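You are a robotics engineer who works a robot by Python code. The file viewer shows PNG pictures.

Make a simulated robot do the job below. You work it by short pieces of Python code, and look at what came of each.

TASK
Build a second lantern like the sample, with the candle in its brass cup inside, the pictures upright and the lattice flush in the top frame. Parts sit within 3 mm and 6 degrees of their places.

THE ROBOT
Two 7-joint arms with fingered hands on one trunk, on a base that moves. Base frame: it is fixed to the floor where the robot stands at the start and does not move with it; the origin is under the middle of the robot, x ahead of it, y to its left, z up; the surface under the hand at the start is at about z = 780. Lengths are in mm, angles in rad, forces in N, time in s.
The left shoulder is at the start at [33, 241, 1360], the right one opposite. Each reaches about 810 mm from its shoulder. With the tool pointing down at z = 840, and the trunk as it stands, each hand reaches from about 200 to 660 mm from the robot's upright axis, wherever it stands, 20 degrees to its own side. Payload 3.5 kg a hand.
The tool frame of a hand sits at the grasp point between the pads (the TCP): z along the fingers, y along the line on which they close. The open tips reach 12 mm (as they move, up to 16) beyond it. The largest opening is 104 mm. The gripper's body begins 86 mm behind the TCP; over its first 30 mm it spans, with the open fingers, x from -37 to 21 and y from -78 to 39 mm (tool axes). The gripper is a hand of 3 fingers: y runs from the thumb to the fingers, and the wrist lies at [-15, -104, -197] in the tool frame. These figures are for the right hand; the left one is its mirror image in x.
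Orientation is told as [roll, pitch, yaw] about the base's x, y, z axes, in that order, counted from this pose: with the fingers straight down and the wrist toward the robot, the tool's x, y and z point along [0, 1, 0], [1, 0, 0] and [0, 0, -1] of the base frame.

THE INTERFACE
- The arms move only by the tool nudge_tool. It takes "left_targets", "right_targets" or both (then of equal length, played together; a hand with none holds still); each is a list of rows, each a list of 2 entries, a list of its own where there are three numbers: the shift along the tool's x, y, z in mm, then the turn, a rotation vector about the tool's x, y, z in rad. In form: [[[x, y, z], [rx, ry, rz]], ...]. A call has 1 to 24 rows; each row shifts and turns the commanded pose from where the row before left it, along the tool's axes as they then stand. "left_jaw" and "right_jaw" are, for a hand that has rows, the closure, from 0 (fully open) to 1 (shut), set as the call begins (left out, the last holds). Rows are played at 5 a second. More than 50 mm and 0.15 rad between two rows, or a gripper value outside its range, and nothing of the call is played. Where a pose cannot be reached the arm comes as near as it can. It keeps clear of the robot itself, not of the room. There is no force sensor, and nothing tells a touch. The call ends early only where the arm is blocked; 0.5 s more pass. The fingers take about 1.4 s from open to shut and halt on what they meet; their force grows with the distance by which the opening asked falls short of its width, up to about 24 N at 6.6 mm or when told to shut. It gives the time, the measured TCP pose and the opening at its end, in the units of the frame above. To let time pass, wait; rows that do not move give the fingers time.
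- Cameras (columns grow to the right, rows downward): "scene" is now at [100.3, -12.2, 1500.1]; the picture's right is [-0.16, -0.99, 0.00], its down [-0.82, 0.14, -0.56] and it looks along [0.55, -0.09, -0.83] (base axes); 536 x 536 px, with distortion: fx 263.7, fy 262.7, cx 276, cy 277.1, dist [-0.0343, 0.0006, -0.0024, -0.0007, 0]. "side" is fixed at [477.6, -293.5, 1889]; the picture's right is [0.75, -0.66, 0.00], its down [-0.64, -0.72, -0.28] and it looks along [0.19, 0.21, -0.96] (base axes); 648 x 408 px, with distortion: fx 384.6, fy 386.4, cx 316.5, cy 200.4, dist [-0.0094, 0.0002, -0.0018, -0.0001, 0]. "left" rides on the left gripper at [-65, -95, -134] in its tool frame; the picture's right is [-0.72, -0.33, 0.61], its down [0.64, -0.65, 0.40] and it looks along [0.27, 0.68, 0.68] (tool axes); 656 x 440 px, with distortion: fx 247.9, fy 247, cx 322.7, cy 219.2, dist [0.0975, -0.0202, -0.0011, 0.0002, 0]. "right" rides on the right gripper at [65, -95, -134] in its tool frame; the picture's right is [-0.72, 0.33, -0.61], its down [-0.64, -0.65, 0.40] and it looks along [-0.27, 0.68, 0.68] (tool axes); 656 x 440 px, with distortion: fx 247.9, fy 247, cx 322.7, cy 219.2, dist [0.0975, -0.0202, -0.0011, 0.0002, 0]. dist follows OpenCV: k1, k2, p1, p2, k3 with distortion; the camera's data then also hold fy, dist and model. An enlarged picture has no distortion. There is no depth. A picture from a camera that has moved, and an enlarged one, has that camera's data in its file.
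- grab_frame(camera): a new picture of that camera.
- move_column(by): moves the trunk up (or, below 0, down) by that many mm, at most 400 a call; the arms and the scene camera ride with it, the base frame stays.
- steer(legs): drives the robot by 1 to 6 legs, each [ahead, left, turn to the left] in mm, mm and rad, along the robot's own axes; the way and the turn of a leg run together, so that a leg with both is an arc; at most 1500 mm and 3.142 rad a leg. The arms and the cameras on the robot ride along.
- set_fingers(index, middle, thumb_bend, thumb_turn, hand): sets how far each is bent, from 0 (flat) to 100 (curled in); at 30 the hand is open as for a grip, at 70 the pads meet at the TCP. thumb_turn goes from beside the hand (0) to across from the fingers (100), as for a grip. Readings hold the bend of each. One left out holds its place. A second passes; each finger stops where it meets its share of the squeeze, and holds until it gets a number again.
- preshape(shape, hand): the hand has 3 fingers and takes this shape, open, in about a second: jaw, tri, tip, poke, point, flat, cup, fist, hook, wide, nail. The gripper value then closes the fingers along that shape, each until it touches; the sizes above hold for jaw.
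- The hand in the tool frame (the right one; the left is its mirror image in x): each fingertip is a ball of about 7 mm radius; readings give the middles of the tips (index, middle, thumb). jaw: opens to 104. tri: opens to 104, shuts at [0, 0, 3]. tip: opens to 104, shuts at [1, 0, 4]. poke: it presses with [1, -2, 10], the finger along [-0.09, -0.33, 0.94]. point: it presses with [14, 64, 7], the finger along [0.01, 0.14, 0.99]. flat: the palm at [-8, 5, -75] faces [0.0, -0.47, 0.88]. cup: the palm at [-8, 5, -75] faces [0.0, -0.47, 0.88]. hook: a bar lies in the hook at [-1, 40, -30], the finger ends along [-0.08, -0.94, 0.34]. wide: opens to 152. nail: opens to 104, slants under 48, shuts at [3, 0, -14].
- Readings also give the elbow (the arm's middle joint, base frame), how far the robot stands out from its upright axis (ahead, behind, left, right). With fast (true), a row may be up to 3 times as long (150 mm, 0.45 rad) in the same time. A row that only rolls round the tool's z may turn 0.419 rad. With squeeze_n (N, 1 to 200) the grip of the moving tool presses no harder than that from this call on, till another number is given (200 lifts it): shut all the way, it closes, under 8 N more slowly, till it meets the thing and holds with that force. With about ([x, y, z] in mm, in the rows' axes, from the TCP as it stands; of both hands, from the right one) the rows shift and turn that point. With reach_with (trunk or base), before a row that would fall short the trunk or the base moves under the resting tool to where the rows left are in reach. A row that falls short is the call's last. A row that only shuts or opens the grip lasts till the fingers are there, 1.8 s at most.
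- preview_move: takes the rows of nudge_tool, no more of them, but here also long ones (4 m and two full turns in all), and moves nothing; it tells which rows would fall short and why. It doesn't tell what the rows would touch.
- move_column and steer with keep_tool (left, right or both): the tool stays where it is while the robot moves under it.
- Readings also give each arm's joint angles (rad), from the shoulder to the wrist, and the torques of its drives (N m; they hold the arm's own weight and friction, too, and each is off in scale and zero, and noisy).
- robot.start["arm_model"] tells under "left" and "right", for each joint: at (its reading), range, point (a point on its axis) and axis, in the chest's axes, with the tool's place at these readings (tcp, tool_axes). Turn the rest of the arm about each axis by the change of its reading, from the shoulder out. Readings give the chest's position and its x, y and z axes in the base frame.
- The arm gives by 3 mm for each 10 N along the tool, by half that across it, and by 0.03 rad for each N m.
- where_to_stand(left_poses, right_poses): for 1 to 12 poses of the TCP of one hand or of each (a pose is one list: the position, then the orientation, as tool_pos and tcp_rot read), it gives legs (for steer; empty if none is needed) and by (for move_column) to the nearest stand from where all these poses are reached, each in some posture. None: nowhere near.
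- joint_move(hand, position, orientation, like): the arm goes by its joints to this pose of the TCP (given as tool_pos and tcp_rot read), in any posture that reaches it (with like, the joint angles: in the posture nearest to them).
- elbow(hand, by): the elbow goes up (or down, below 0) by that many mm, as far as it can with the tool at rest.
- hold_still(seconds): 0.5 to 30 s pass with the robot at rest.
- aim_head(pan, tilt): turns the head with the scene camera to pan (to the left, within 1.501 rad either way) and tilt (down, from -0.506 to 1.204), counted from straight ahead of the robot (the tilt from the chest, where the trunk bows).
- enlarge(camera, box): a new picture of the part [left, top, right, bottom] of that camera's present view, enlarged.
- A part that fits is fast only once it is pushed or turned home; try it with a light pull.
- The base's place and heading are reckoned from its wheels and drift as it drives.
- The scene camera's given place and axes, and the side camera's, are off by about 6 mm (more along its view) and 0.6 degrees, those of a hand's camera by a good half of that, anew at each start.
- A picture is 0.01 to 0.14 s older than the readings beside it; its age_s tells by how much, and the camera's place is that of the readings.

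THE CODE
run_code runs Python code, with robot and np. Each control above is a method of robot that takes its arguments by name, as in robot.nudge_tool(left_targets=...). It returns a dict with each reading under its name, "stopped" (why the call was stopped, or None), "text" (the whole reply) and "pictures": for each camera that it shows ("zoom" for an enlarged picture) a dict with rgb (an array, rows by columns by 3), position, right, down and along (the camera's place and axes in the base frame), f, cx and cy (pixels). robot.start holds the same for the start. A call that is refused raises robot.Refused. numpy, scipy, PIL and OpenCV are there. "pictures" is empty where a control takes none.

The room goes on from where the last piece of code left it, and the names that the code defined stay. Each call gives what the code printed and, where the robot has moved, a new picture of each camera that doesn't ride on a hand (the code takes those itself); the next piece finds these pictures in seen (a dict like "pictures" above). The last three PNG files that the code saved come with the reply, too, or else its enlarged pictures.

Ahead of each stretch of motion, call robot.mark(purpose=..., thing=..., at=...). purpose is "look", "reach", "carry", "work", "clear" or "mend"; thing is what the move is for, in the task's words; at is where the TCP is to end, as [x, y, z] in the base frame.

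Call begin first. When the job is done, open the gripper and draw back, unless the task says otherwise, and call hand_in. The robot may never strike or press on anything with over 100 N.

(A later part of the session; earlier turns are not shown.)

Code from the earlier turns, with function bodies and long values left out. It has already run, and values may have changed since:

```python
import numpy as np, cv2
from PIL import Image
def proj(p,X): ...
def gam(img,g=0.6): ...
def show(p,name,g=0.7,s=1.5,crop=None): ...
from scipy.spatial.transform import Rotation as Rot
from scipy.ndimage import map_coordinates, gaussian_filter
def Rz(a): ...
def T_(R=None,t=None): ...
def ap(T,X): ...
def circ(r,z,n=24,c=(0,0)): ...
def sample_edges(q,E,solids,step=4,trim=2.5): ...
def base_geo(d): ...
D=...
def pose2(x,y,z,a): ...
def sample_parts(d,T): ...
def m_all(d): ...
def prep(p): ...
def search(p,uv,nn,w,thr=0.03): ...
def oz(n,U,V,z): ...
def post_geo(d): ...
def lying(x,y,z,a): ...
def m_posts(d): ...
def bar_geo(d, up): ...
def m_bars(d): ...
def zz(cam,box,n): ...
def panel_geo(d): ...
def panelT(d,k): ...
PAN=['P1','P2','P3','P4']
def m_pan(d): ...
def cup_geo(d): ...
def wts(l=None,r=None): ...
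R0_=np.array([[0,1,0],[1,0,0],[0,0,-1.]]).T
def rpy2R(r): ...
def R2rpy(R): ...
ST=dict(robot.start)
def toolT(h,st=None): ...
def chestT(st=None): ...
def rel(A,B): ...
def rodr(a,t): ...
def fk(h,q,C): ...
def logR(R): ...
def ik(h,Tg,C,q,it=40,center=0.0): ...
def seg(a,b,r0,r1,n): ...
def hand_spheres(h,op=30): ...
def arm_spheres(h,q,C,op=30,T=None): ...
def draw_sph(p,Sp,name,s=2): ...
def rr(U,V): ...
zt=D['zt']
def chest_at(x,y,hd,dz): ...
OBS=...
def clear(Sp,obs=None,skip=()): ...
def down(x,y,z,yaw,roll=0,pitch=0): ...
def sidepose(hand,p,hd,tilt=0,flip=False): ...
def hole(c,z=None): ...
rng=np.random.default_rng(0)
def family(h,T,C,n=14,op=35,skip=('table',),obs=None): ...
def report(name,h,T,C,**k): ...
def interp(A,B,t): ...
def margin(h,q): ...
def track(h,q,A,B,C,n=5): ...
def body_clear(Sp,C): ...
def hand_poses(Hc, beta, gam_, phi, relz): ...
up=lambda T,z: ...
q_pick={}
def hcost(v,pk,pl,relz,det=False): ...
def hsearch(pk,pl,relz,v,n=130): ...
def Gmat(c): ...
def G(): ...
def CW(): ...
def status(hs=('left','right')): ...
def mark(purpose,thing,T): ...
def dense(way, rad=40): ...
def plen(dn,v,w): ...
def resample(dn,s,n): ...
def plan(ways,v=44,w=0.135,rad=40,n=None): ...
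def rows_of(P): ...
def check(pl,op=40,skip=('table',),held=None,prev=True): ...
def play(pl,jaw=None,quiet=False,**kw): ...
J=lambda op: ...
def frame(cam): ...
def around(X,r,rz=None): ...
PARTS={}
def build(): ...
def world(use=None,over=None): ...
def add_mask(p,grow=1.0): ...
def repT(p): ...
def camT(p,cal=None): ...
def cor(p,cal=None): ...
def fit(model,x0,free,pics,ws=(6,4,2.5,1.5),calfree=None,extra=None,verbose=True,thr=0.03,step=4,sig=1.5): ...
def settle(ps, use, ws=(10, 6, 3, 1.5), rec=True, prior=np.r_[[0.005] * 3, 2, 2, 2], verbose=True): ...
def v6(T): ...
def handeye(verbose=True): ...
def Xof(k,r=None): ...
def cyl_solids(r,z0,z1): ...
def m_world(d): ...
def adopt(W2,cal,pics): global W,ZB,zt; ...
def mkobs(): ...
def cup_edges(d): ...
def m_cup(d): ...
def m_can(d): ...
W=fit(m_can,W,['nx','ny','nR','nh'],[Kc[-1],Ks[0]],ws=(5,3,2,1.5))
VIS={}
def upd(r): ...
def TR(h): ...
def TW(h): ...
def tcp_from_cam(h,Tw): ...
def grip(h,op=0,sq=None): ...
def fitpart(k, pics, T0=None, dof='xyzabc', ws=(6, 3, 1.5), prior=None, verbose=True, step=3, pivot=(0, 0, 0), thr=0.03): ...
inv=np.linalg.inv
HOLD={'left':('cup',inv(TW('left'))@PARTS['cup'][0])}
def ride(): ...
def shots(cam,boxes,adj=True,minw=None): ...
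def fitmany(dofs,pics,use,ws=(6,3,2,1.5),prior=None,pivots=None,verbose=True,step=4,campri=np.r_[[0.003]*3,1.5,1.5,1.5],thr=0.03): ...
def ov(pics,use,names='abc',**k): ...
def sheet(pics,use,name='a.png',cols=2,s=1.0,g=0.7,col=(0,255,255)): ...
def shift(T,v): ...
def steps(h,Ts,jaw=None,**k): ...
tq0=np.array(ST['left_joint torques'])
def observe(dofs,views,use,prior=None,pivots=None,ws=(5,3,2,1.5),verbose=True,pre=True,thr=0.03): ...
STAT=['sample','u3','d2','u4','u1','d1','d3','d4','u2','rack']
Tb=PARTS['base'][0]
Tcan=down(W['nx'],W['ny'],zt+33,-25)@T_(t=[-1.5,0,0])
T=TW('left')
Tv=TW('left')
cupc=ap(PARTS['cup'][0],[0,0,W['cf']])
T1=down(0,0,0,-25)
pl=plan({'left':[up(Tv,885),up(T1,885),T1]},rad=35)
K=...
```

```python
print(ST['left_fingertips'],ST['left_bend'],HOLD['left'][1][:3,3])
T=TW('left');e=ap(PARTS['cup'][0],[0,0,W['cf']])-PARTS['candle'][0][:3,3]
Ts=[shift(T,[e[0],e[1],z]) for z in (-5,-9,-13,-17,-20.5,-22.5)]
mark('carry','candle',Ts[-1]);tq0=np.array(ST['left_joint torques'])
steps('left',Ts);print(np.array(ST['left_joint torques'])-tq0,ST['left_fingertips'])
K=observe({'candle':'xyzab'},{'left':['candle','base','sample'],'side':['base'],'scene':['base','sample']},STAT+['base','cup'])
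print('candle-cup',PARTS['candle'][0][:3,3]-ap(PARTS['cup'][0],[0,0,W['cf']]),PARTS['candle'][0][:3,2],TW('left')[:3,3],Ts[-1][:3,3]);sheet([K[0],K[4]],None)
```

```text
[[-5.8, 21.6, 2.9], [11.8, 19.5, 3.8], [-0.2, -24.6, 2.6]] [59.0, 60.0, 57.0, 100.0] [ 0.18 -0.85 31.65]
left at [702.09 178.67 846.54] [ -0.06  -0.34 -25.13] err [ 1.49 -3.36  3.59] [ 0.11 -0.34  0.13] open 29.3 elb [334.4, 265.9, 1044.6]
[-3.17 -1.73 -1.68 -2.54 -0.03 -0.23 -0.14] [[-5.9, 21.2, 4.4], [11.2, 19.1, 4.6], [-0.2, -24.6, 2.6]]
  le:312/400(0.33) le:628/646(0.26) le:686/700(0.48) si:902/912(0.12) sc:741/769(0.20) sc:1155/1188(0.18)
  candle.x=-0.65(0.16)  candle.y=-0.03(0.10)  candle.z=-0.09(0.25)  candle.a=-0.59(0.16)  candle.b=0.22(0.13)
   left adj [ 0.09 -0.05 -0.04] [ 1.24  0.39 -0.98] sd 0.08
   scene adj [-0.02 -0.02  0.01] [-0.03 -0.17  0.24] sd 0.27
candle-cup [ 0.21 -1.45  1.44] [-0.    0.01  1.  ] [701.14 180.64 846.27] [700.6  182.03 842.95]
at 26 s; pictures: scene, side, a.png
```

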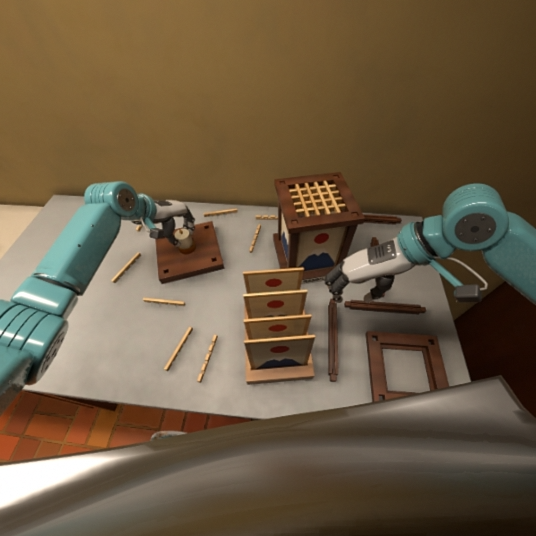

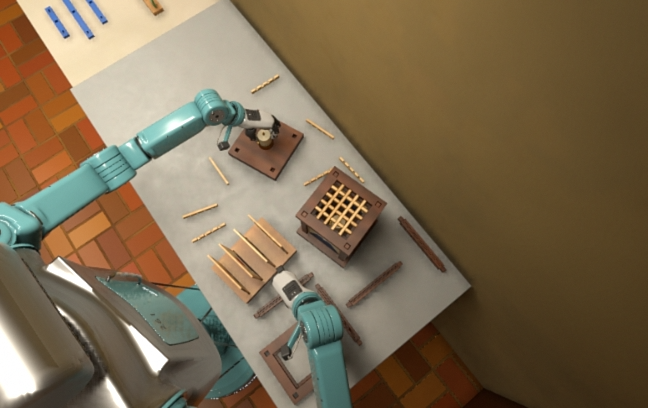

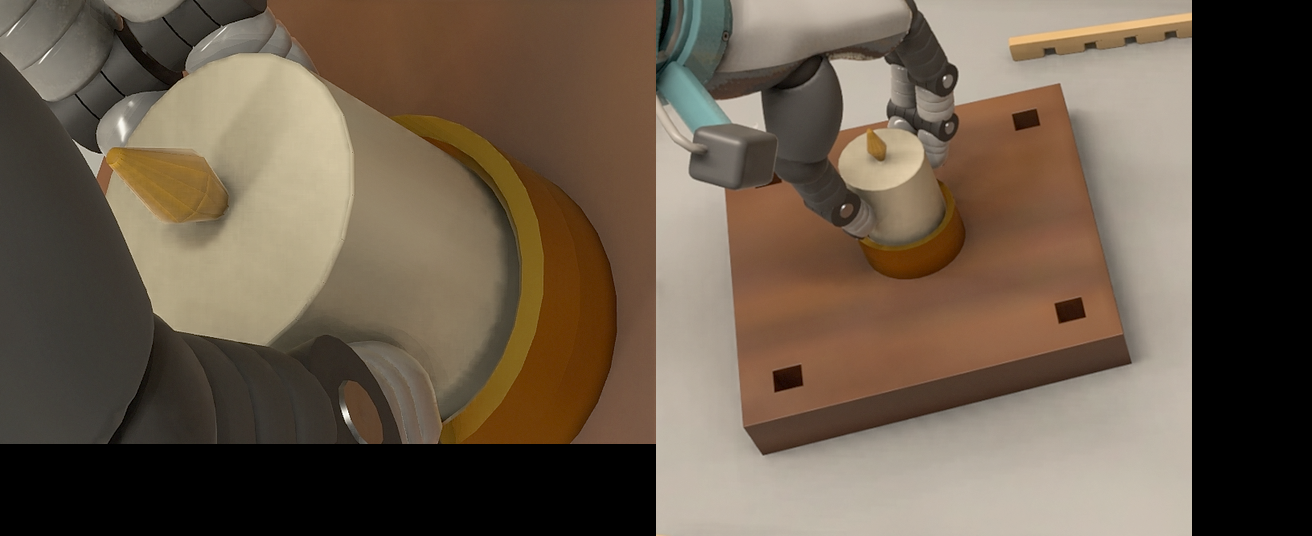

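```python
def release(h,op,nmax=3):
    for i in range(nmax):
        r=upd(robot.nudge_tool(**{h+'_targets':[[[0,0,0],[0,0,0]]]*(2 if i==0 else 1),h+'_jaw':J(op)}))
        if ST[h+'_opening']>op-4: break
    print(h,'opening',ST[h+'_opening'],'tries',i+1,'t',ST['time_s'])
T=TW('left');mark('carry','candle',T)
steps('left',[shift(T,[-0.3,1.6,-0.5]),shift(T,[-0.3,1.6,1.0])])
mark('clear','candle',up(T,900));release('left',56);HOLD.clear()
K=observe({'candle':'xyzab'},{'left':['candle','base','sample'],'side':['base'],'scene':['base','sample']},STAT+['base','cup'])
print('candle-cup',PARTS['candle'][0][:3,3]-ap(PARTS['cup'][0],[0,0,W['cf']]),PARTS['candle'][0][:3,2]);sheet([K[0],K[4]],['candle'])
handeye()
```

```text
left at [701.89 178.77 846.64] [ -0.06  -0.4  -25.13] err [ 1.05 -3.47 -0.63] [0.11 0.16 0.  ] open 29.3 elb [334.4, 265.9, 1044.6]
left opening 54.1 tries 1 t 28.5
  le:345/448(0.36) le:589/601(0.24) le:657/673(0.51) si:933/948(0.12) sc:762/785(0.20) sc:1165/1195(0.17)
  candle.x=0.15(0.14)  candle.y=0.05(0.09)  candle.z=0.17(0.19)  candle.a=-0.57(0.12)  candle.b=-0.93(0.09)
   left adj [ 0.07 -0.18 -0.07] [1.78 2.18 1.95] sd 0.08
   scene adj [-0.02 -0.02  0.01] [-0.03 -0.17  0.28] sd 0.27
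candle-cup [ 0.36 -1.39  1.62] [-0.02  0.02  1.  ]
left [ 0.06 -0.04 -0.2 ] [0.05 0.44 2.83] sd [1.11 0.83 1.32]
right [-0.27  0.22 -0.05] [-0.17 -2.47 -2.44] sd [1.1  0.88 1.28]
scene [-0.08 -0.24 -0.07] [-0.33  8.05 -4.98] sd [0.84 1.12 1.53]
G1 [ 0.02 -0.   -0.08] [-2.27  0.76 -0.29] rms [0.03 0.05 0.04 0.52 0.45 0.57]
at 29 s; pictures: scene, side, a.png
```

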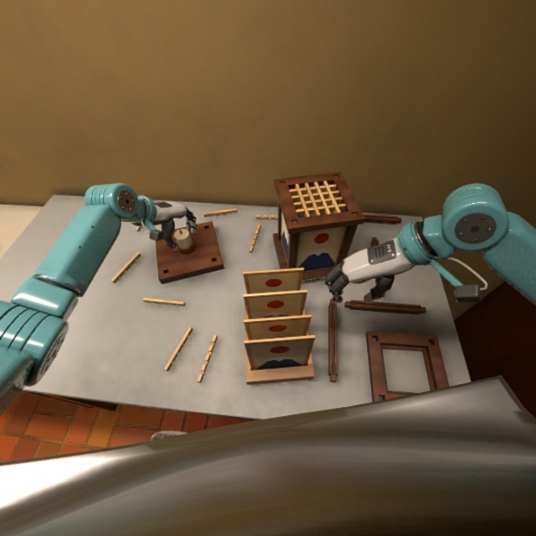

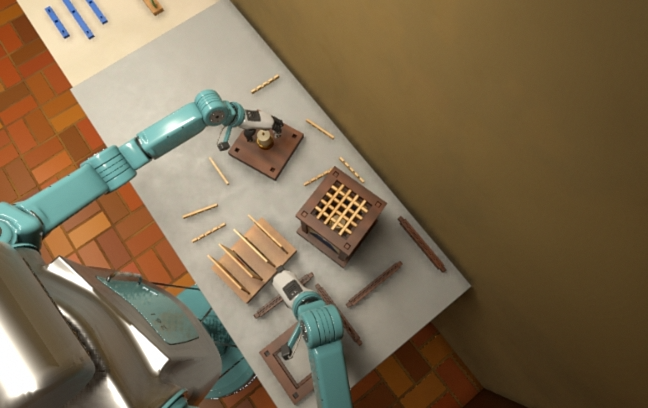

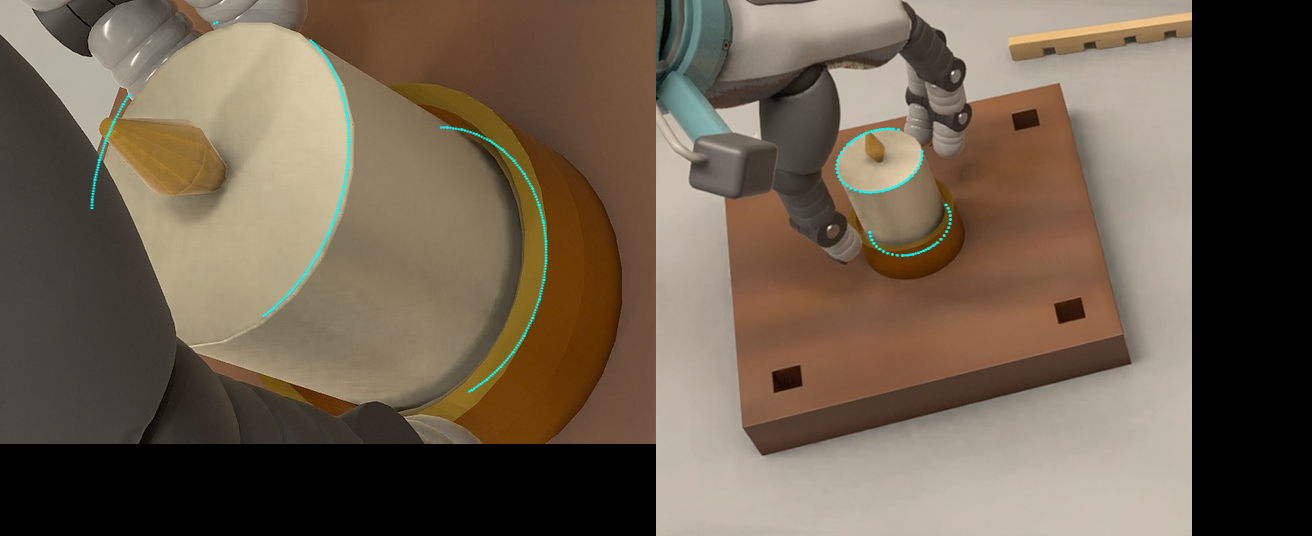

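```python
PARTS['candle'][1]=np.array(circ(W['nR'],W['nh'],48),float);PARTS['candle'][0]=T_(t=PARTS['candle'][0][:3,3])
K+=shots('side',[Xof('candle')])+shots('scene',[Xof('candle'),Xof('base')])
fitmany({'candle':'xyz','cup':'xyz'},K,STAT+['base'],ws=(4,2,1.5),step=3)
print('cup',PARTS['cup'][0][:3,3]-ap(PARTS['base'][0],[0,0,D['bt']]),'candle-cup',PARTS['candle'][0][:3,3]-ap(PARTS['cup'][0],[0,0,W['cf']]))
sheet([K[0],K[-3],K[-2]],['candle','cup'],s=1.3)
```

```text
le:407/503(0.29) le:733/750(0.24) le:893/897(0.35) si:1142/1155(0.11) sc:961/965(0.18) sc:1552/1590(0.17) si:734/741(0.16) sc:890/897(0.26) sc:963/968(0.20)
  candle.x=-0.79(0.13)  candle.y=0.96(0.08)  candle.z=-0.08(0.17)  cup.x=-0.25(0.08)  cup.y=-0.17(0.05)  cup.z=0.75(0.14)
   left adj [-0.08 -0.16  0.03] [1.47 0.7  1.92] sd 0.10
   scene adj [-0.01 -0.01  0.  ] [0.01 0.01 0.11] sd 0.23
   scene adj [-0.02  0.01 -0.03] [-0.3  -0.14  0.1 ] sd 0.50
cup [ 0.05 -0.47  0.75] candle-cup [-0.18 -0.26  0.79]
at 29 s; pictures: a.png
```

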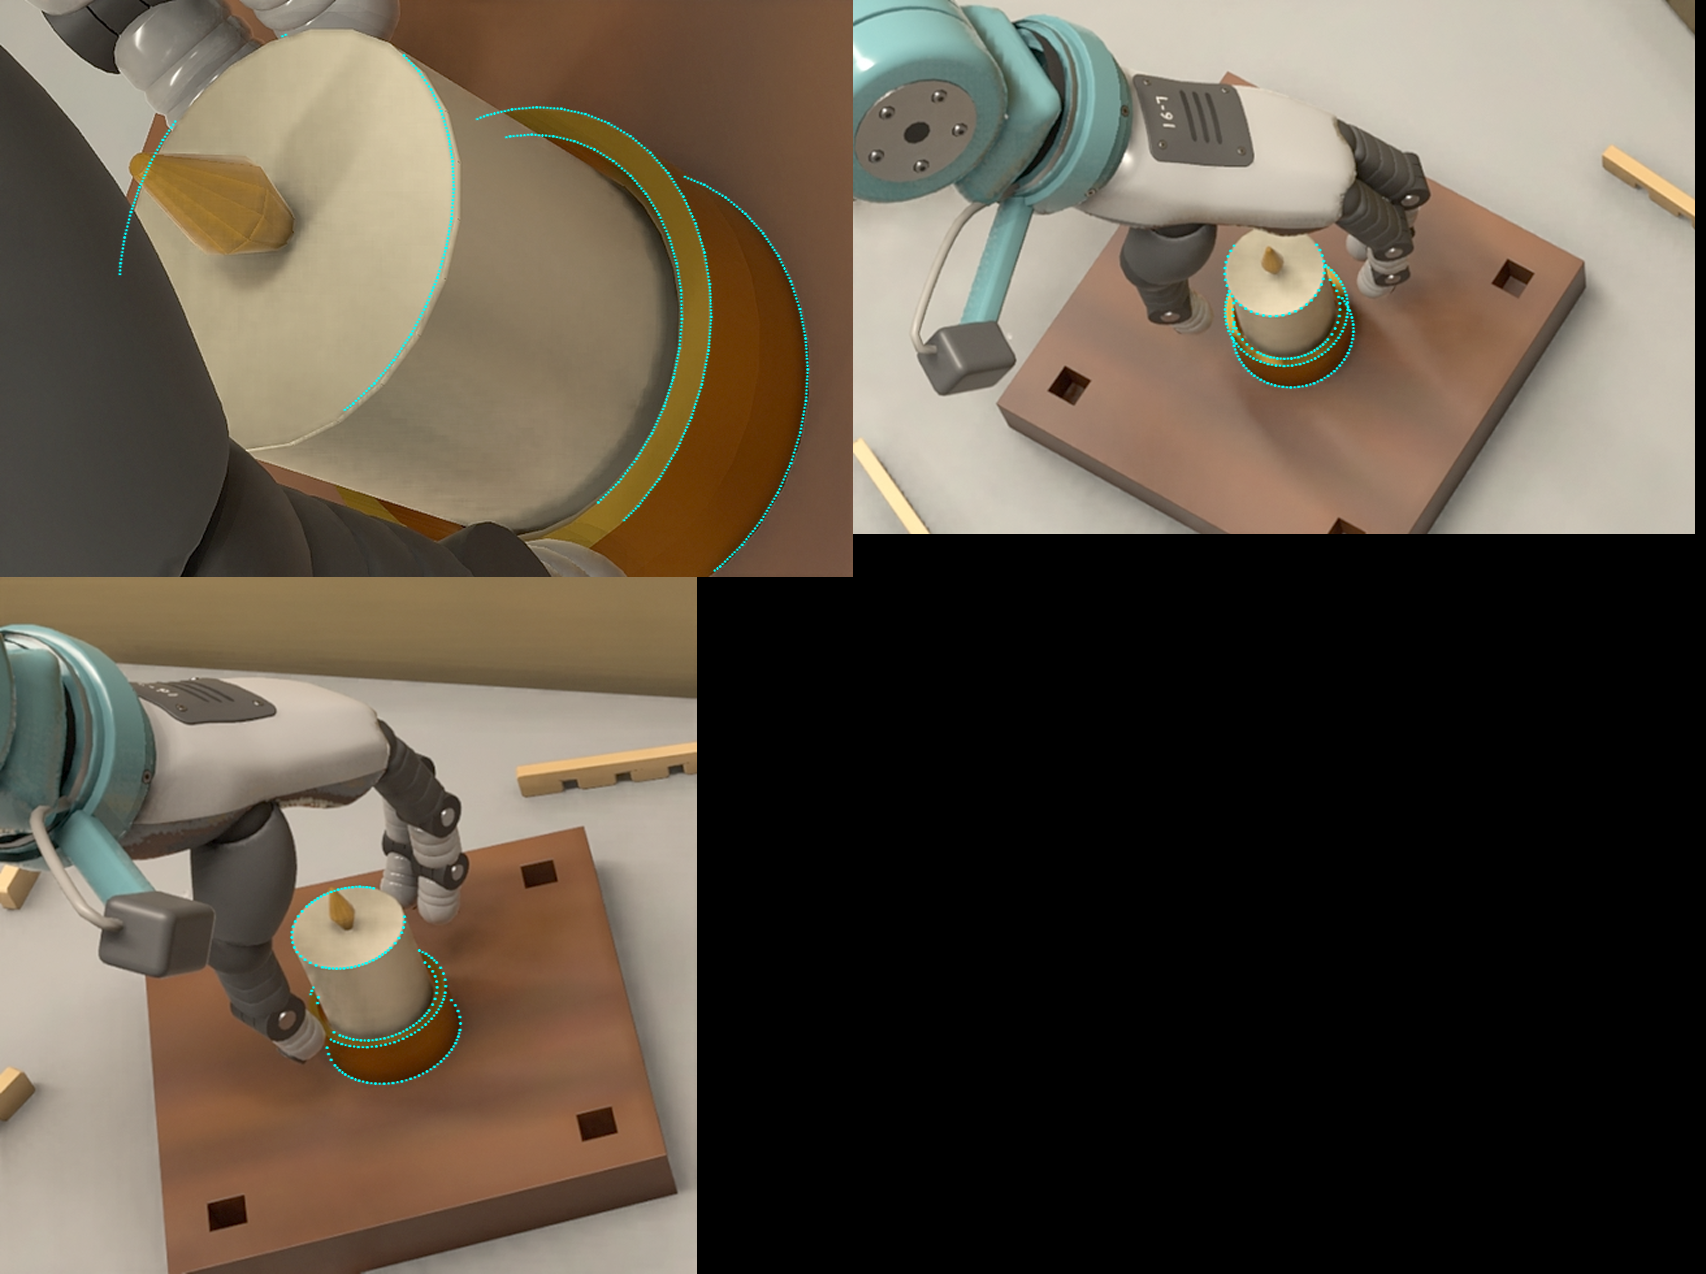

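```python
OBS['candle']=(PARTS['candle'][0],(-19,19,-19,19,0,63))
Cn=CW();C=Cn@T_(Rot.from_rotvec([0,0.038,0]).as_matrix());C[:3,3]+=Rz(0.17)@[13,0,-70]
Ry=lambda a:Rot.from_rotvec([0,np.radians(a),0]).as_matrix()
GL=D['pl']/2-15
def gl(relz,lam): return T_(Rz(np.radians(relz+90))@R0_@Ry(lam),[0,0,GL])@T_(t=[-1.5,0,-3.5])
GRT=T_(np.c_[[0,0,1],[0,1,0],[-1,0,0]],[14.3-D['pw']/2,0,-20])
def hframe(v):
    a=np.radians(v[4]);return T_(Rot.from_rotvec(np.radians(v[3])*np.array([-np.sin(a),np.cos(a),0])).as_matrix()@Rz(np.radians(v[5])),v[:3])
def hole(c,z=None):
    a,b={'FL':(1,1),'FR':(1,-1),'NR':(-1,-1),'NL':(-1,1)}[c]
    return ap(PARTS['base'][0],[a*D['sp']/2,b*D['sp']/2,D['bt'] if z is None else z-zt])
def base_yaw(): T=PARTS['base'][0];return np.degrees(np.arctan2(T[1,0],T[0,0]))
def post_goal(c):
    # grooves on +x and +y of the post's frame
    a={'NR':0,'FR':90,'FL':180,'NL':-90}[c];return pose2(*(hole(c)+[0,0,D['pl']/2]),base_yaw()+a)
FLIP=T_(np.diag([1,-1,-1.]))
# carrying frame of each post: z to the top, x to the right palm. For D the second groove is on -y of that frame.
CF={'A':np.eye(4),'B':np.eye(4),'C':np.eye(4),'D':FLIP}
def carry_goal(k,c): return post_goal(c)@(T_(Rz(np.pi/2)) if k=='D' else np.eye(4))
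JOB={'A':('FL',0,28),'D':('FR',0,28),'C':('NR',-90,0),'B':('NL',0,0)}
GRK={k:GRT for k in 'ACD'};GRK['B']=T_(t=[0,0,-22])@GRT
pickT={k:PARTS[k][0]@CF[k]@GRK[k] for k in JOB};placeT={k:carry_goal(k,c)@gl(r,l) for k,(c,r,l) in JOB.items()}
qr0=np.array(ST['right_joint angles']);ql0=np.array(ST['left_joint angles']);q_pl={}
for k in JOB:
    q_pick[k],_,e=track('right',qr0,fk('right',qr0,C)[0],pickT[k],C,8);q_pl[k],_,e2=track('left',ql0,fk('left',ql0,C)[0],placeT[k],C,8)
    print(k,pickT[k][:3,3],np.degrees(R2rpy(pickT[k][:3,:3])),q_pick[k],'%.1f'%e,clear(arm_spheres('right',q_pick[k],C,32),skip=('table',)))
    print('  ',placeT[k][:3,3],np.degrees(R2rpy(placeT[k][:3,:3])),q_pl[k],'%.1f'%e2,clear(arm_spheres('left',q_pl[k],C,32)))
def hcost(v,k,det=False):
    P=hframe(v);Tr=P@GRK[k];Tl=P@gl(*JOB[k][1:])
    qr,t1,e1=track('right',q_pick[k],pickT[k],Tr,C,3);ql,t2,e2=track('left',q_pl[k],placeT[k],Tl,C,3)
    Sr=arm_spheres('right',qr,C,30);Sl=arm_spheres('left',ql,C,40)
    dd=(np.linalg.norm(Sr[:,None,:3]-Sl[None,:,:3],axis=2)-Sr[:,None,3]-Sl[None,:,3]).min()
    ps=seg(ap(P,[0,0,-98]),ap(P,[0,0,98]),12,12,6)
    c=min(clear(Sr)[0],clear(Sl)[0],clear(ps)[0]);bc=min(body_clear(Sr,C),body_clear(Sl,C));mg=min(margin('right',qr),margin('left',ql))
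    J_=t1+t2+0.2*(e1+e2)+0.08*max(0,60-c)+0.08*max(0,50-bc)+0.1*max(0,45-dd)+8*max(0,0.35-mg)+0.01*max(0,v[0]-700)
    if det: print(k,np.round(v),'J %.2f tr %.2f %.2f e %.1f %.1f clr %.0f body %.0f hh %.0f mg %.2f'%(J_,t1,t2,e1,e2,c,bc,dd,mg),qr,ql,fk('right',qr,C)[1][3].round(),fk('left',ql,C)[1][3].round())
    return J_
def hsearch(k,v,n=170):
    v=np.array(v,float);b=hcost(v,k)
    for i in range(n):
        w=v+rng.normal(0,[25,25,20,10,12,12])*(1-0.75*i/n);j=hcost(w,k)
        if j<b: v,b=w,j
    hcost(v,k,True);return v
HV={}
HV['A']=hsearch('A',[640,-40,1110,60,130,-95]);HV['D']=hsearch('D',[680,-40,1110,65,110,-95])
HV['B']=hsearch('B',[650,-50,1130,48,128,-99]);HV['C']=hsearch('C',[631,-48,1140,38,176,-57])
```

```text
A [ 465.87 -201.25  793.24] [ 0.    0.   84.49] [ 0.28  0.92 -0.53  2.22  1.17 -1.14 -0.53] 0.0 (16.2, 'rack', 12)
   [738.09 262.82 961.11] [ 28.     0.   -72.01] [ 1.27  0.48 -0.61  1.06  1.27 -1.29 -1.34] 0.0 (82.1, 'candle', 15)
D [ 833.88 -375.59  793.24] [ 0.    0.   -4.76] [ 0.99  0.5  -0.42  0.89  0.48 -1.    0.27] 0.0 (-0.8, 'wall', 10)
   [777.83 140.43 961.37] [ 28.     0.   -72.01] [ 1.35  0.22 -0.72  0.94  1.13 -1.18 -1.19] 0.0 (89.7, 'candle', 33)
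C [ 674.53 -347.77  793.24] [ 0.    0.   85.16] [ 0.82  0.79 -0.51  1.14  1.54 -1.43 -1.34] 0.0 (48.5, 'sample', 10)
   [658.73 100.18 962.57] [ 0.    0.   17.99] [ 1.11  0.16 -0.72  1.66  0.27 -1.86  0.85] 0.0 (85.7, 'candle', 24)
B [ 520.04 -379.6   793.24] [ 0.    0.   -4.75] [-0.33  0.79  0.13  2.36  0.35 -1.27  0.74] 0.0 (33.9, 'frame', 31)
   [618.98 222.56 962.31] [ 0.    0.   17.99] [ 1.    0.5  -0.57  1.89  0.47 -1.82  0.75] 0.0 (84.9, 'candle', 15)
A [ 700.   18. 1116.   59.   92. -117.] J 4.46 tr 2.60 1.86 e 0.0 0.0 clr 62 body 98 hh 65 mg 0.38 [ 1.03 -0.02 -0.59  1.92 -0.13 -1.61  1.09] [ 1.3   0.36 -0.48  1.59  1.08 -1.25  0.4 ] [ 452. -245.  986.] [ 382.  303. 1065.]
D [ 701.   22. 1132.   43.   79. -105.] J 3.55 tr 1.86 1.68 e 0.0 0.0 clr 63 body 118 hh 65 mg 0.35 [ 1.13  0.04 -0.47  1.83  0.28 -1.66  1.36] [ 1.73  0.13 -0.63  1.05  1.01 -1.63  0.36] [ 472. -261. 1011.] [ 422.  238. 1185.]
B [ 661.  -66. 1138.   43.  133. -105.] J 2.08 tr 1.37 0.70 e 0.0 0.0 clr 64 body 113 hh 91 mg 0.36 [ 0.59  0.36 -0.21  2.15  0.57 -0.81  0.88] [ 1.24  0.15 -0.59  2.04  0.54 -1.43  0.85] [ 374. -382.  914.] [ 398.  243. 1042.]
C [ 668.  -76. 1131.   53.  185.  -39.] J 2.23 tr 1.28 0.95 e 0.0 0.0 clr 71 body 50 hh 71 mg 0.42 [ 1.34  0.32 -0.4   0.9   1.95 -1.54 -0.48] [ 1.48  0.12 -1.07  2.09  0.22 -1.49  0.43] [ 501. -343. 1076.] [ 420.  226. 1100.]
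at 29 s; pictures: none, as the robot has not moved
```

```python
def pre_pose(k,P=None,back=70):
    P=hframe(HV[k]) if P is None else P
    return P@T_(t=[0,0,back])@gl(*JOB[k][1:])
Tpre=pre_pose('A');print(Tpre[:3,3],np.degrees(R2rpy(Tpre[:3,:3])))
T=TW('left')
pl=plan({'left':[up(T,930),shift(Tpre,[0,0,70])],'right':[up(pickT['A'],915)]},rad=50)
check(pl,op=45)
```

```text
[ 694.38  139.42 1191.45] [-27.61 -25.04 -14.06]
left 11 rows; clear (-2.1, 'candle', 15, 0) held - ikerr 0.0 margin 0.62 elbow z 1048 [ 1.34  0.35 -0.32  1.41  1.14 -1.37  0.22]
right 11 rows; clear (15.9, 'P3', 10, 10) held - ikerr 0.0 margin 0.21 elbow z 1054 [ 0.38  0.94 -0.5   2.28  1.27 -1.25 -0.44]
every row is in reach
at 29 s; pictures: scene, side
```

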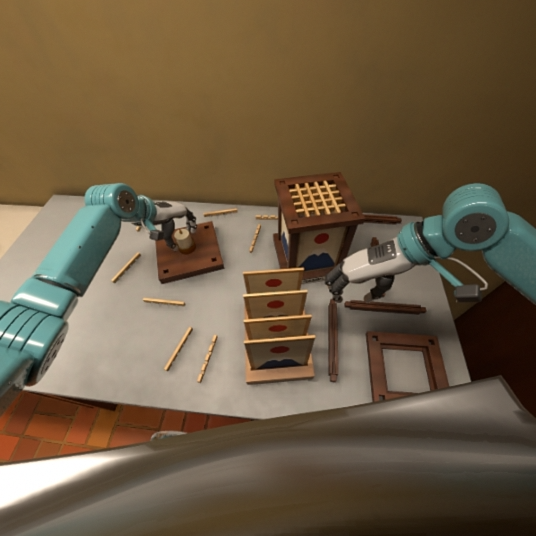

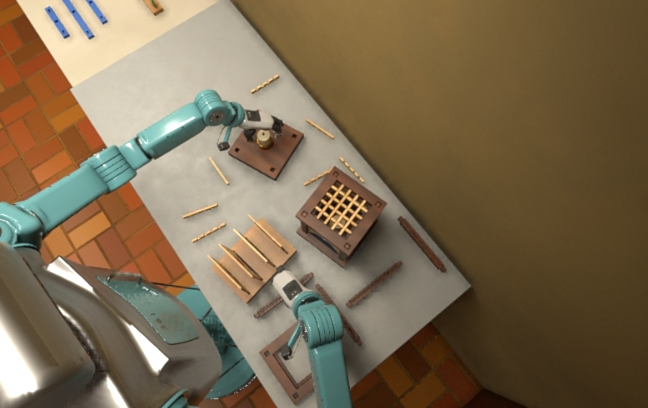

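```python
mark('reach','post',pickT['A'])
play(pl)
r=upd(robot.move_column(by=-70));status();print(ST['chest position'],ST['chest axes'])
K=observe({'A':'xyc'},{'right':['A','rack','frame','B'],'left':['base','sample','rack']},STAT+['base','frame','B']+PAN)
print(inv(TW('right'))@PARTS['A'][0]);handeye()
sheet([frame('right'),frame('left')],None)
```

```text
left at [ 693.6   137.13 1262.86] [-27.6  -24.75 -14.06] err [-0.78 -2.29  1.4 ] [0.09 0.28 0.  ] open 54.1 elb [385.0, 292.7, 1154.6]
right at [ 465.25 -201.15  915.25] [ 0.46 -0.13 84.38] err [-0.62  0.1   0.25] [ 0.18  0.44 -0.11] open 37.7 elb [309.0, -521.2, 1041.9]
left [ 694.8   137.05 1192.36] [-27.6  -24.92 -14.12] open 54.1 q [ 1.36  0.35 -0.28  1.52  1.11 -1.43  0.27] elb [395.1, 308.0, 1080.2]
right [ 465.55 -201.13  845.65] [ 0.23 -0.19 84.49] open 37.7 q [ 0.44  1.05 -0.56  2.35  1.28 -1.15 -0.39] elb [330.9, -545.2, 1008.0]
[162.0, -73.4, 1162.0] [[0.9716, 0.1696, -0.1651], [-0.172, 0.9851, 0.0], [0.1626, 0.0284, 0.9863]]
  ri:778/813(0.24) ri:1172/1232(0.19) ri:820/831(0.30) ri:552/666(0.69) le:815/821(0.16) le:1086/1088(0.15)
  A.x=-0.17(0.07)  A.y=-0.18(0.03)  A.c=-0.08(0.03)
   right adj [-0.02  0.01  0.06] [-0.57  0.06  1.17] sd 0.11
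   left adj [ 0.05  0.12 -0.06] [-1.09 -2.3  -0.95] sd 0.31
[[ 0.01 -0.    1.   19.16]
 [ 0.    1.    0.   -1.52]
 [-1.    0.    0.01 57.4 ]
 [ 0.    0.    0.    1.  ]]
left [ 0.05 -0.02 -0.21] [0.65 0.24 3.56] sd [0.86 0.68 1.03]
right [-0.29  0.21 -0.04] [-0.57 -1.86 -1.58] sd [0.9  0.73 1.02]
scene [-0.09 -0.23 -0.08] [ 0.01  8.21 -4.13] sd [0.79 0.93 1.21]
G1 [ 0.03 -0.01 -0.08] [-2.29  1.5   0.47] rms [0.04 0.05 0.04 0.57 0.49 0.63]
at 33 s; pictures: scene, side, a.png
```

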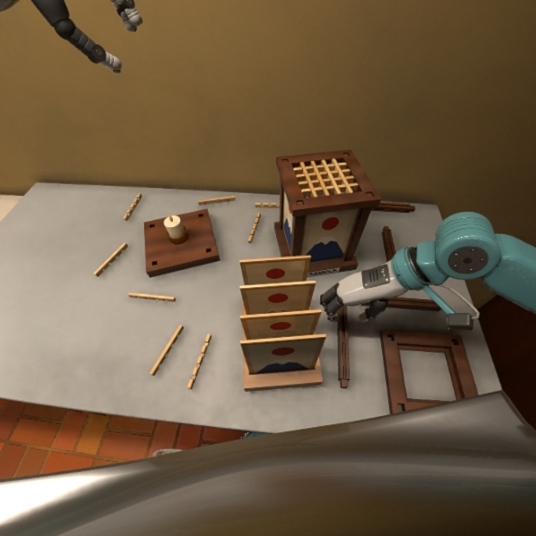

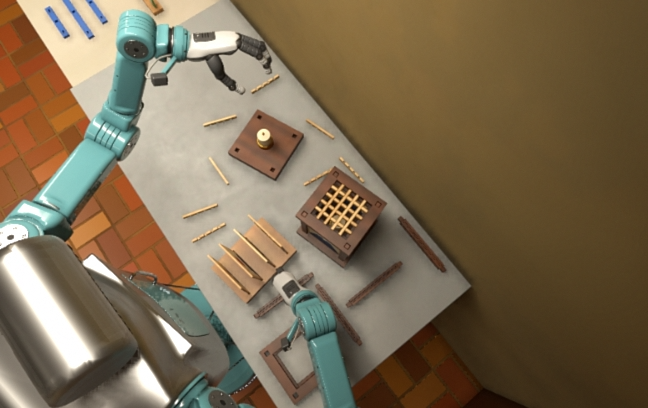

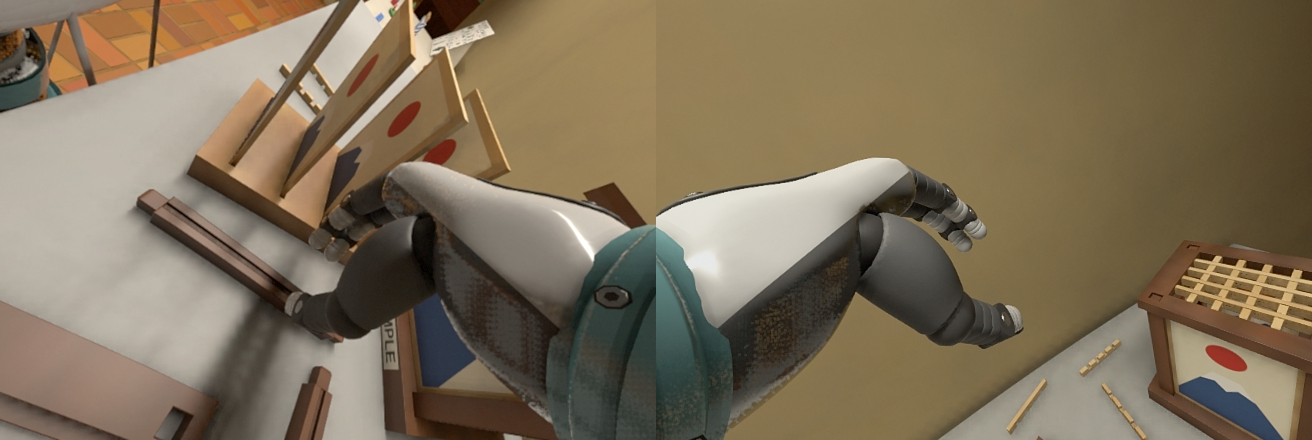

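```python
Th=TW('left')
p=shots('side',[ap(Th,around([0,0,-40],70,70))])[0]
q=cor(p);im=cv2.resize(gam(p['rgb'],.7),None,fx=2,fy=2,interpolation=cv2.INTER_CUBIC)
def P2(X): return tuple(((proj(q,ap(Th,X))[0]+.5)*2-.5).round().astype(int).tolist())
for y in range(-70,71,10): cv2.line(im,P2([-6,y,-120]),P2([-6,y,20]),(255,0,0) if y%50==0 else (0,160,255),1)
for z in range(-120,21,10): cv2.line(im,P2([-6,-70,z]),P2([-6,70,z]),(255,0,0) if z%50==0 else (0,160,255),1)
for t in ST['left_fingertips']: cv2.circle(im,P2(t),4,(0,255,0),-1)
Image.fromarray(im).save('a.png');print(ST['left_fingertips'])
p2=shots('scene',[ap(Th,around([0,0,-10],50,30))])[0];show(p2,'b.png',0.7,1.6)
```

```text
[[-6.0, 34.5, 3.8], [11.5, 34.9, 3.8], [0.5, -36.0, 2.4]]
at 33 s; pictures: a.png, b.png
```

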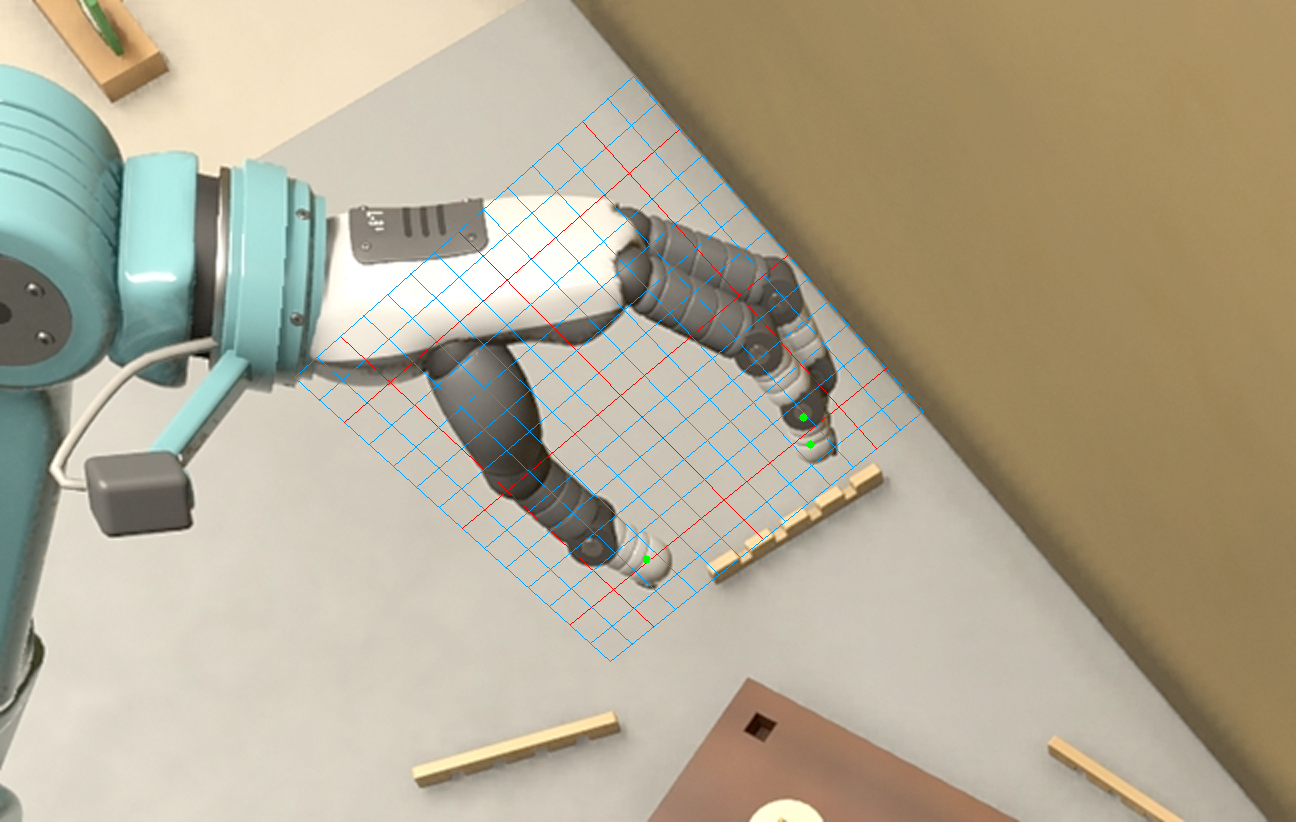

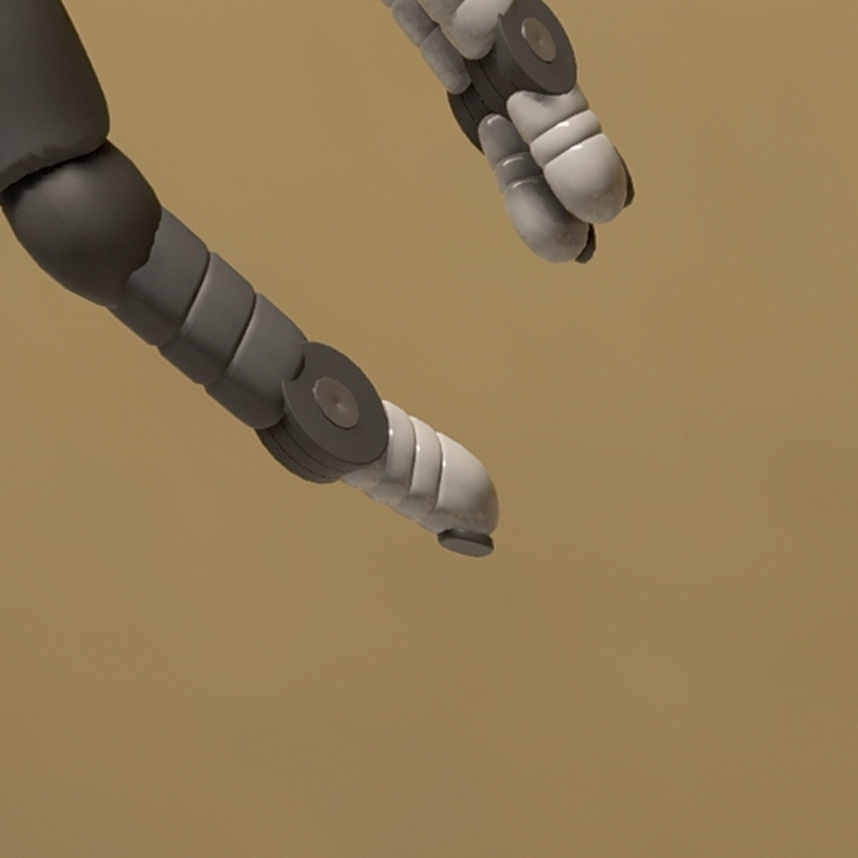

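```python
pickT['A']=PARTS['A'][0]@GRK['A'];Tp=pickT['A']
pl=plan({'right':[shift(Tp,[0,0,15]),Tp]},v=22,rad=8)
mark('reach','post',Tp);play(pl)
K=observe({},{'right':['A','rack','frame','B']},STAT+['base','frame','B','A']+PAN)
M=inv(TW('right'))@PARTS['A'][0];print(M)
Tv=TW('right')
if abs(M[1,3])<3 and 3.5<M[2,3]<7.5:
    grip('right',0,200);VIS['right']=Tv;HOLD['right']=('A',M)
    K=observe({'A':'xyzabc'},{'right':['A',ap(Tv,around([0,0,0],25)),'rack','frame','B']},STAT+['base','frame','B']+PAN);print(HOLD['right'][1],TW('right')[:3,3])
sheet(K[:2],['A'])
```

```text
right at [ 465.54 -201.22  793.77] [-0.01 -0.21 84.55] err [-0.16  0.25  0.53] [ 0.21 -0.03  0.14] open 37.7 elb [316.9, -537.7, 993.2]
  ri:749/805(0.32) ri:1301/1363(0.19) ri:275/306(0.15) ri:129/180(0.32)
   right adj [ 0.07 -0.05  0.12] [0.4  0.41 1.61] sd 0.07
[[ 0.   -0.    1.   18.49]
 [ 0.    1.    0.   -0.9 ]
 [-1.    0.    0.    5.3 ]
 [ 0.    0.    0.    1.  ]]
right opening 13.0 tips [[6.1, 10.5, 4.0], [-11.3, 10.4, 4.5], [-0.3, -17.2, 3.2]] bend [68.0, 68.0, 62.0, 100.0] t 35.4
  ri:370/696(0.14) ri:164/382(0.62) ri:1028/1314(0.14) ri:282/305(0.11) ri:139/237(0.29)
  A.x=4.90(0.19)  A.y=-13.23(0.53)  A.z=19.89(0.85)  A.a=4.17(0.46)  A.b=0.39(0.63)  A.c=0.26(0.34)
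   right adj [0.08 0.   0.09] [0.23 0.8  1.81] sd 0.09
[[ -0.01   0.     1.    12.31]
 [ -0.07   1.    -0.   -13.52]
 [ -1.    -0.07  -0.01 -14.59]
 [  0.     0.     0.     1.  ]] [ 464.86 -200.73  792.86]
at 35 s; pictures: scene, side, a.png
```

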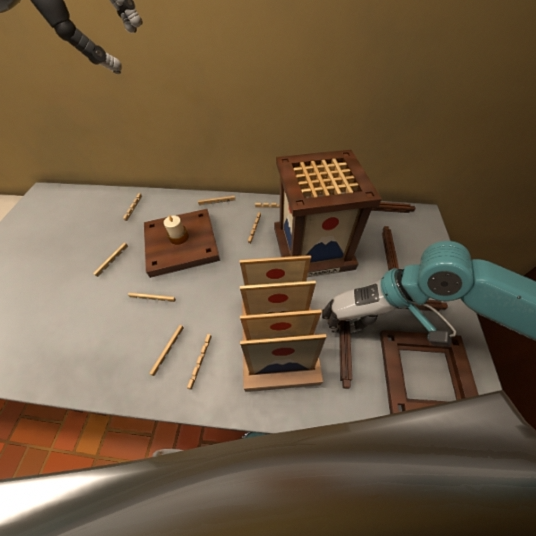

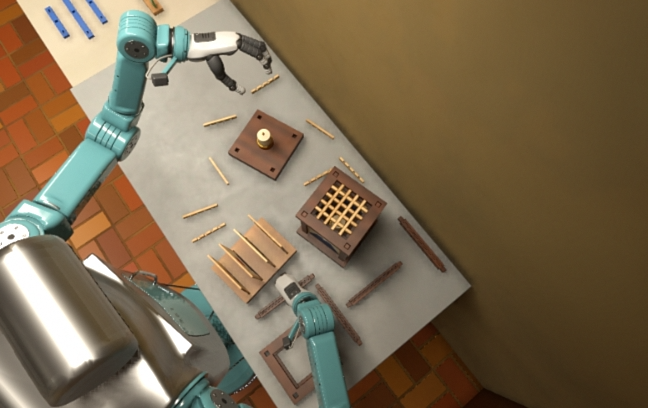

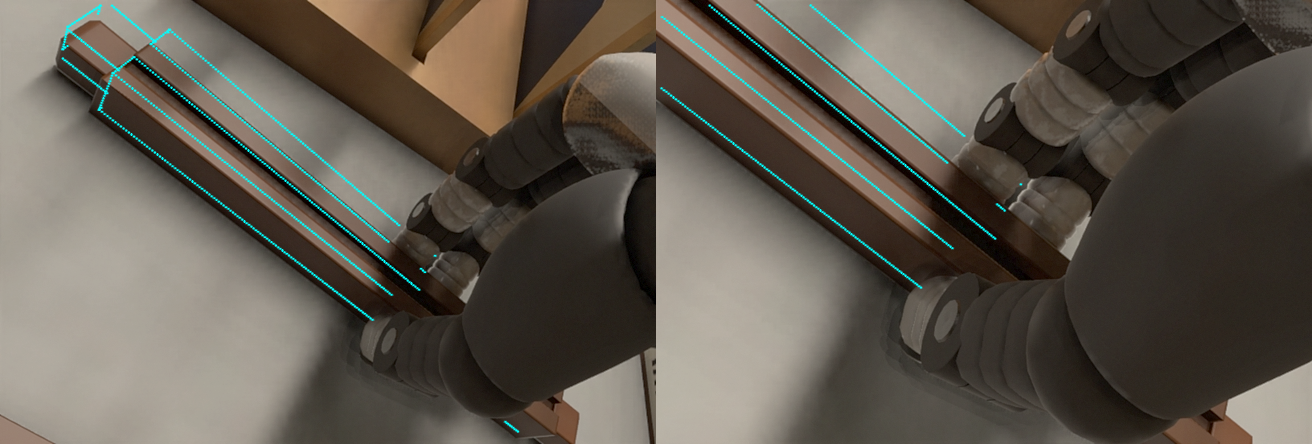

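```python
def coarse(k,pics,sig=(2,2,2,1.5,1.5,1.5),n=500,pivot=(0,0,0),axes=None,verbose=True):
    # cross-entropy search on edge strength; sig along 'axes' (default: the part's own)
    T0=PARTS[k][0];e=PARTS[k][1];A=T0[:3,:3] if axes is None else axes;pv=ap(T0,pivot);So=world([k])[1];E=ap(T0,e);data=[]
    for p in pics:
        q=cor(p);idx,ts,uv,nn=sample_edges(q,E,So,step=7)
        if len(idx)<3: continue
        if '_gr' not in p:
            im=np.asarray(p['rgb'],float).mean(2);p['_gr']={}
            for s in (3.0,1.5):
                m=gaussian_filter(im,8)+12;p['_gr'][s]=[gaussian_filter(im,s,order=o)*s/m for o in ((0,1),(1,0))]
        data.append((q,p['_gr'],E[idx,0]*(1-ts[:,None])+E[idx,1]*ts[:,None],nn))
    def dT(v):
        R=Rot.from_rotvec(A@np.radians(v[3:])).as_matrix();return T_(R,pv-R@pv+A@v[:3])
    sig=np.array(sig,float)
    def score(v,s):
        T=dT(v);tot=0;N=0
        for q,gr,X,nn in data:
            uv=proj(q,ap(T,X));g=[map_coordinates(a,[uv[:,1],uv[:,0]],order=1,mode='constant') for a in gr[s]]
            tot+=np.sqrt(np.minimum(np.abs(g[0]*nn[:,0]+g[1]*nn[:,1]),0.12)).sum();N+=len(X)
        return tot/N-0.001*((v/(sig+1e-9))**2).sum()
    V=rng.normal(0,1,(n,6))*sig;V[0]=0
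    for it,s in enumerate((3.0,3.0,1.5,1.5,1.5)):
        sc=np.array([score(v,s) for v in V]);o=np.argsort(-sc)[:12];best=V[o[0]];bs=sc[o[0]]
        V=np.r_[V[o],V[rng.choice(o,n//3)]+rng.normal(0,1,(n//3,6))*sig*0.35*0.65**it]
    if verbose: print('  coarse',k,best,'score %.3f from %.3f'%(bs,score(np.zeros(6),1.5)))
    PARTS[k][0]=dT(best)@T0
M=M.copy();M[1,3]=-3;HOLD['right']=('A',M);ride()
coarse('A',K[:2],sig=(1,1.5,1,1,1,2),pivot=(0,0,-20))
fitmany({'A':'xyzabc'},K,STAT+['base','frame','B']+PAN,ws=(3,2,1.5),prior={'A':1.5});print(HOLD['right'][1],TW('right')[:3,3],PARTS['A'][0][:3,3])
sheet(K[:2],['A'])
```

```text
coarse A [-0.32 -1.24  0.03  0.2   0.39 -1.35] score 0.332 from 0.169
  ri:684/754(0.18) ri:438/471(0.11) ri:1241/1319(0.15) ri:278/305(0.11) ri:128/182(0.26)
  A.x=-0.01(0.11)  A.y=-0.09(0.13)  A.z=0.17(0.20)  A.a=-1.60(0.12)  A.b=0.30(0.22)  A.c=0.05(0.15)
   right adj [0.07 0.   0.09] [0.23 0.79 1.8 ] sd 0.09
[[-0.01  0.    1.   18.52]
 [ 0.01  1.   -0.   -4.4 ]
 [-1.    0.01 -0.01  5.32]
 [ 0.    0.    0.    1.  ]] [ 464.86 -200.73  792.87] [ 446.01 -203.32  787.52]
at 35 s; pictures: a.png
```

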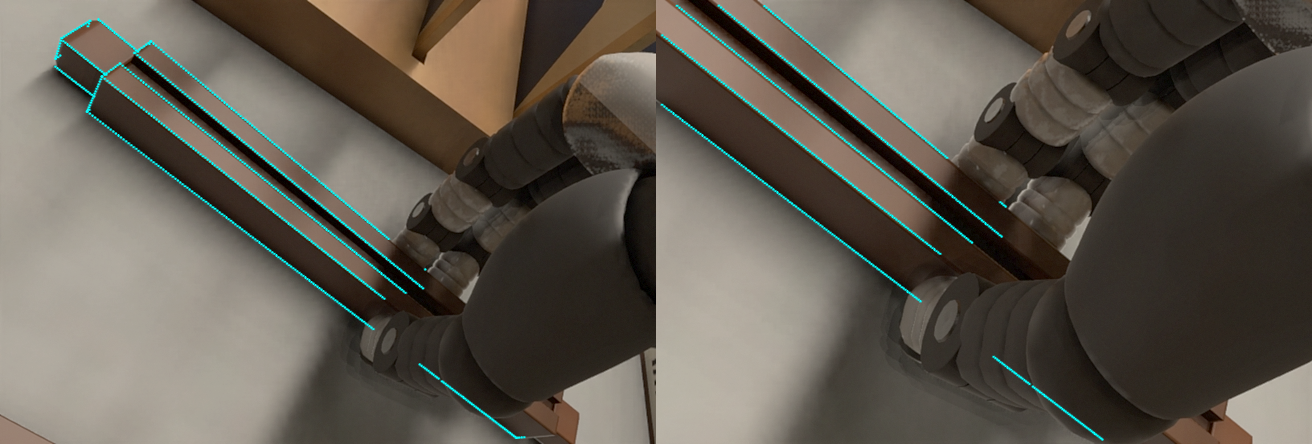

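```python
def held_sph(h):
    k,M=HOLD[h];return seg(ap(M,[0,0,-97]),ap(M,[0,0,97]),13,13,12)
Tho=hframe(HV['A'])@inv(HOLD['right'][1]);T=TW('right');print(Tho[:3,3],np.degrees(R2rpy(Tho[:3,:3])))
mid=interp(T,Tho,0.15);mid[:3,3]=[490,-225,1075]
pl=plan({'right':[shift(T,[0,-8,110]),mid,Tho]},rad=70)
check(pl,op=18,held={'right':held_sph('right')})
```

```text
[ 702.04   -1.39 1112.54] [ 34.04 -25.35 -14.45]
right 19 rows; clear (28.6, 'P3', 10, 0) held (34.4, 'rack', 11, 0) ikerr 0.0 margin 0.06 elbow z 999 [ 1.32  0.26 -0.93  1.94  0.14 -1.63  1.51]
every row is in reach
at 35 s; pictures: scene, side
```

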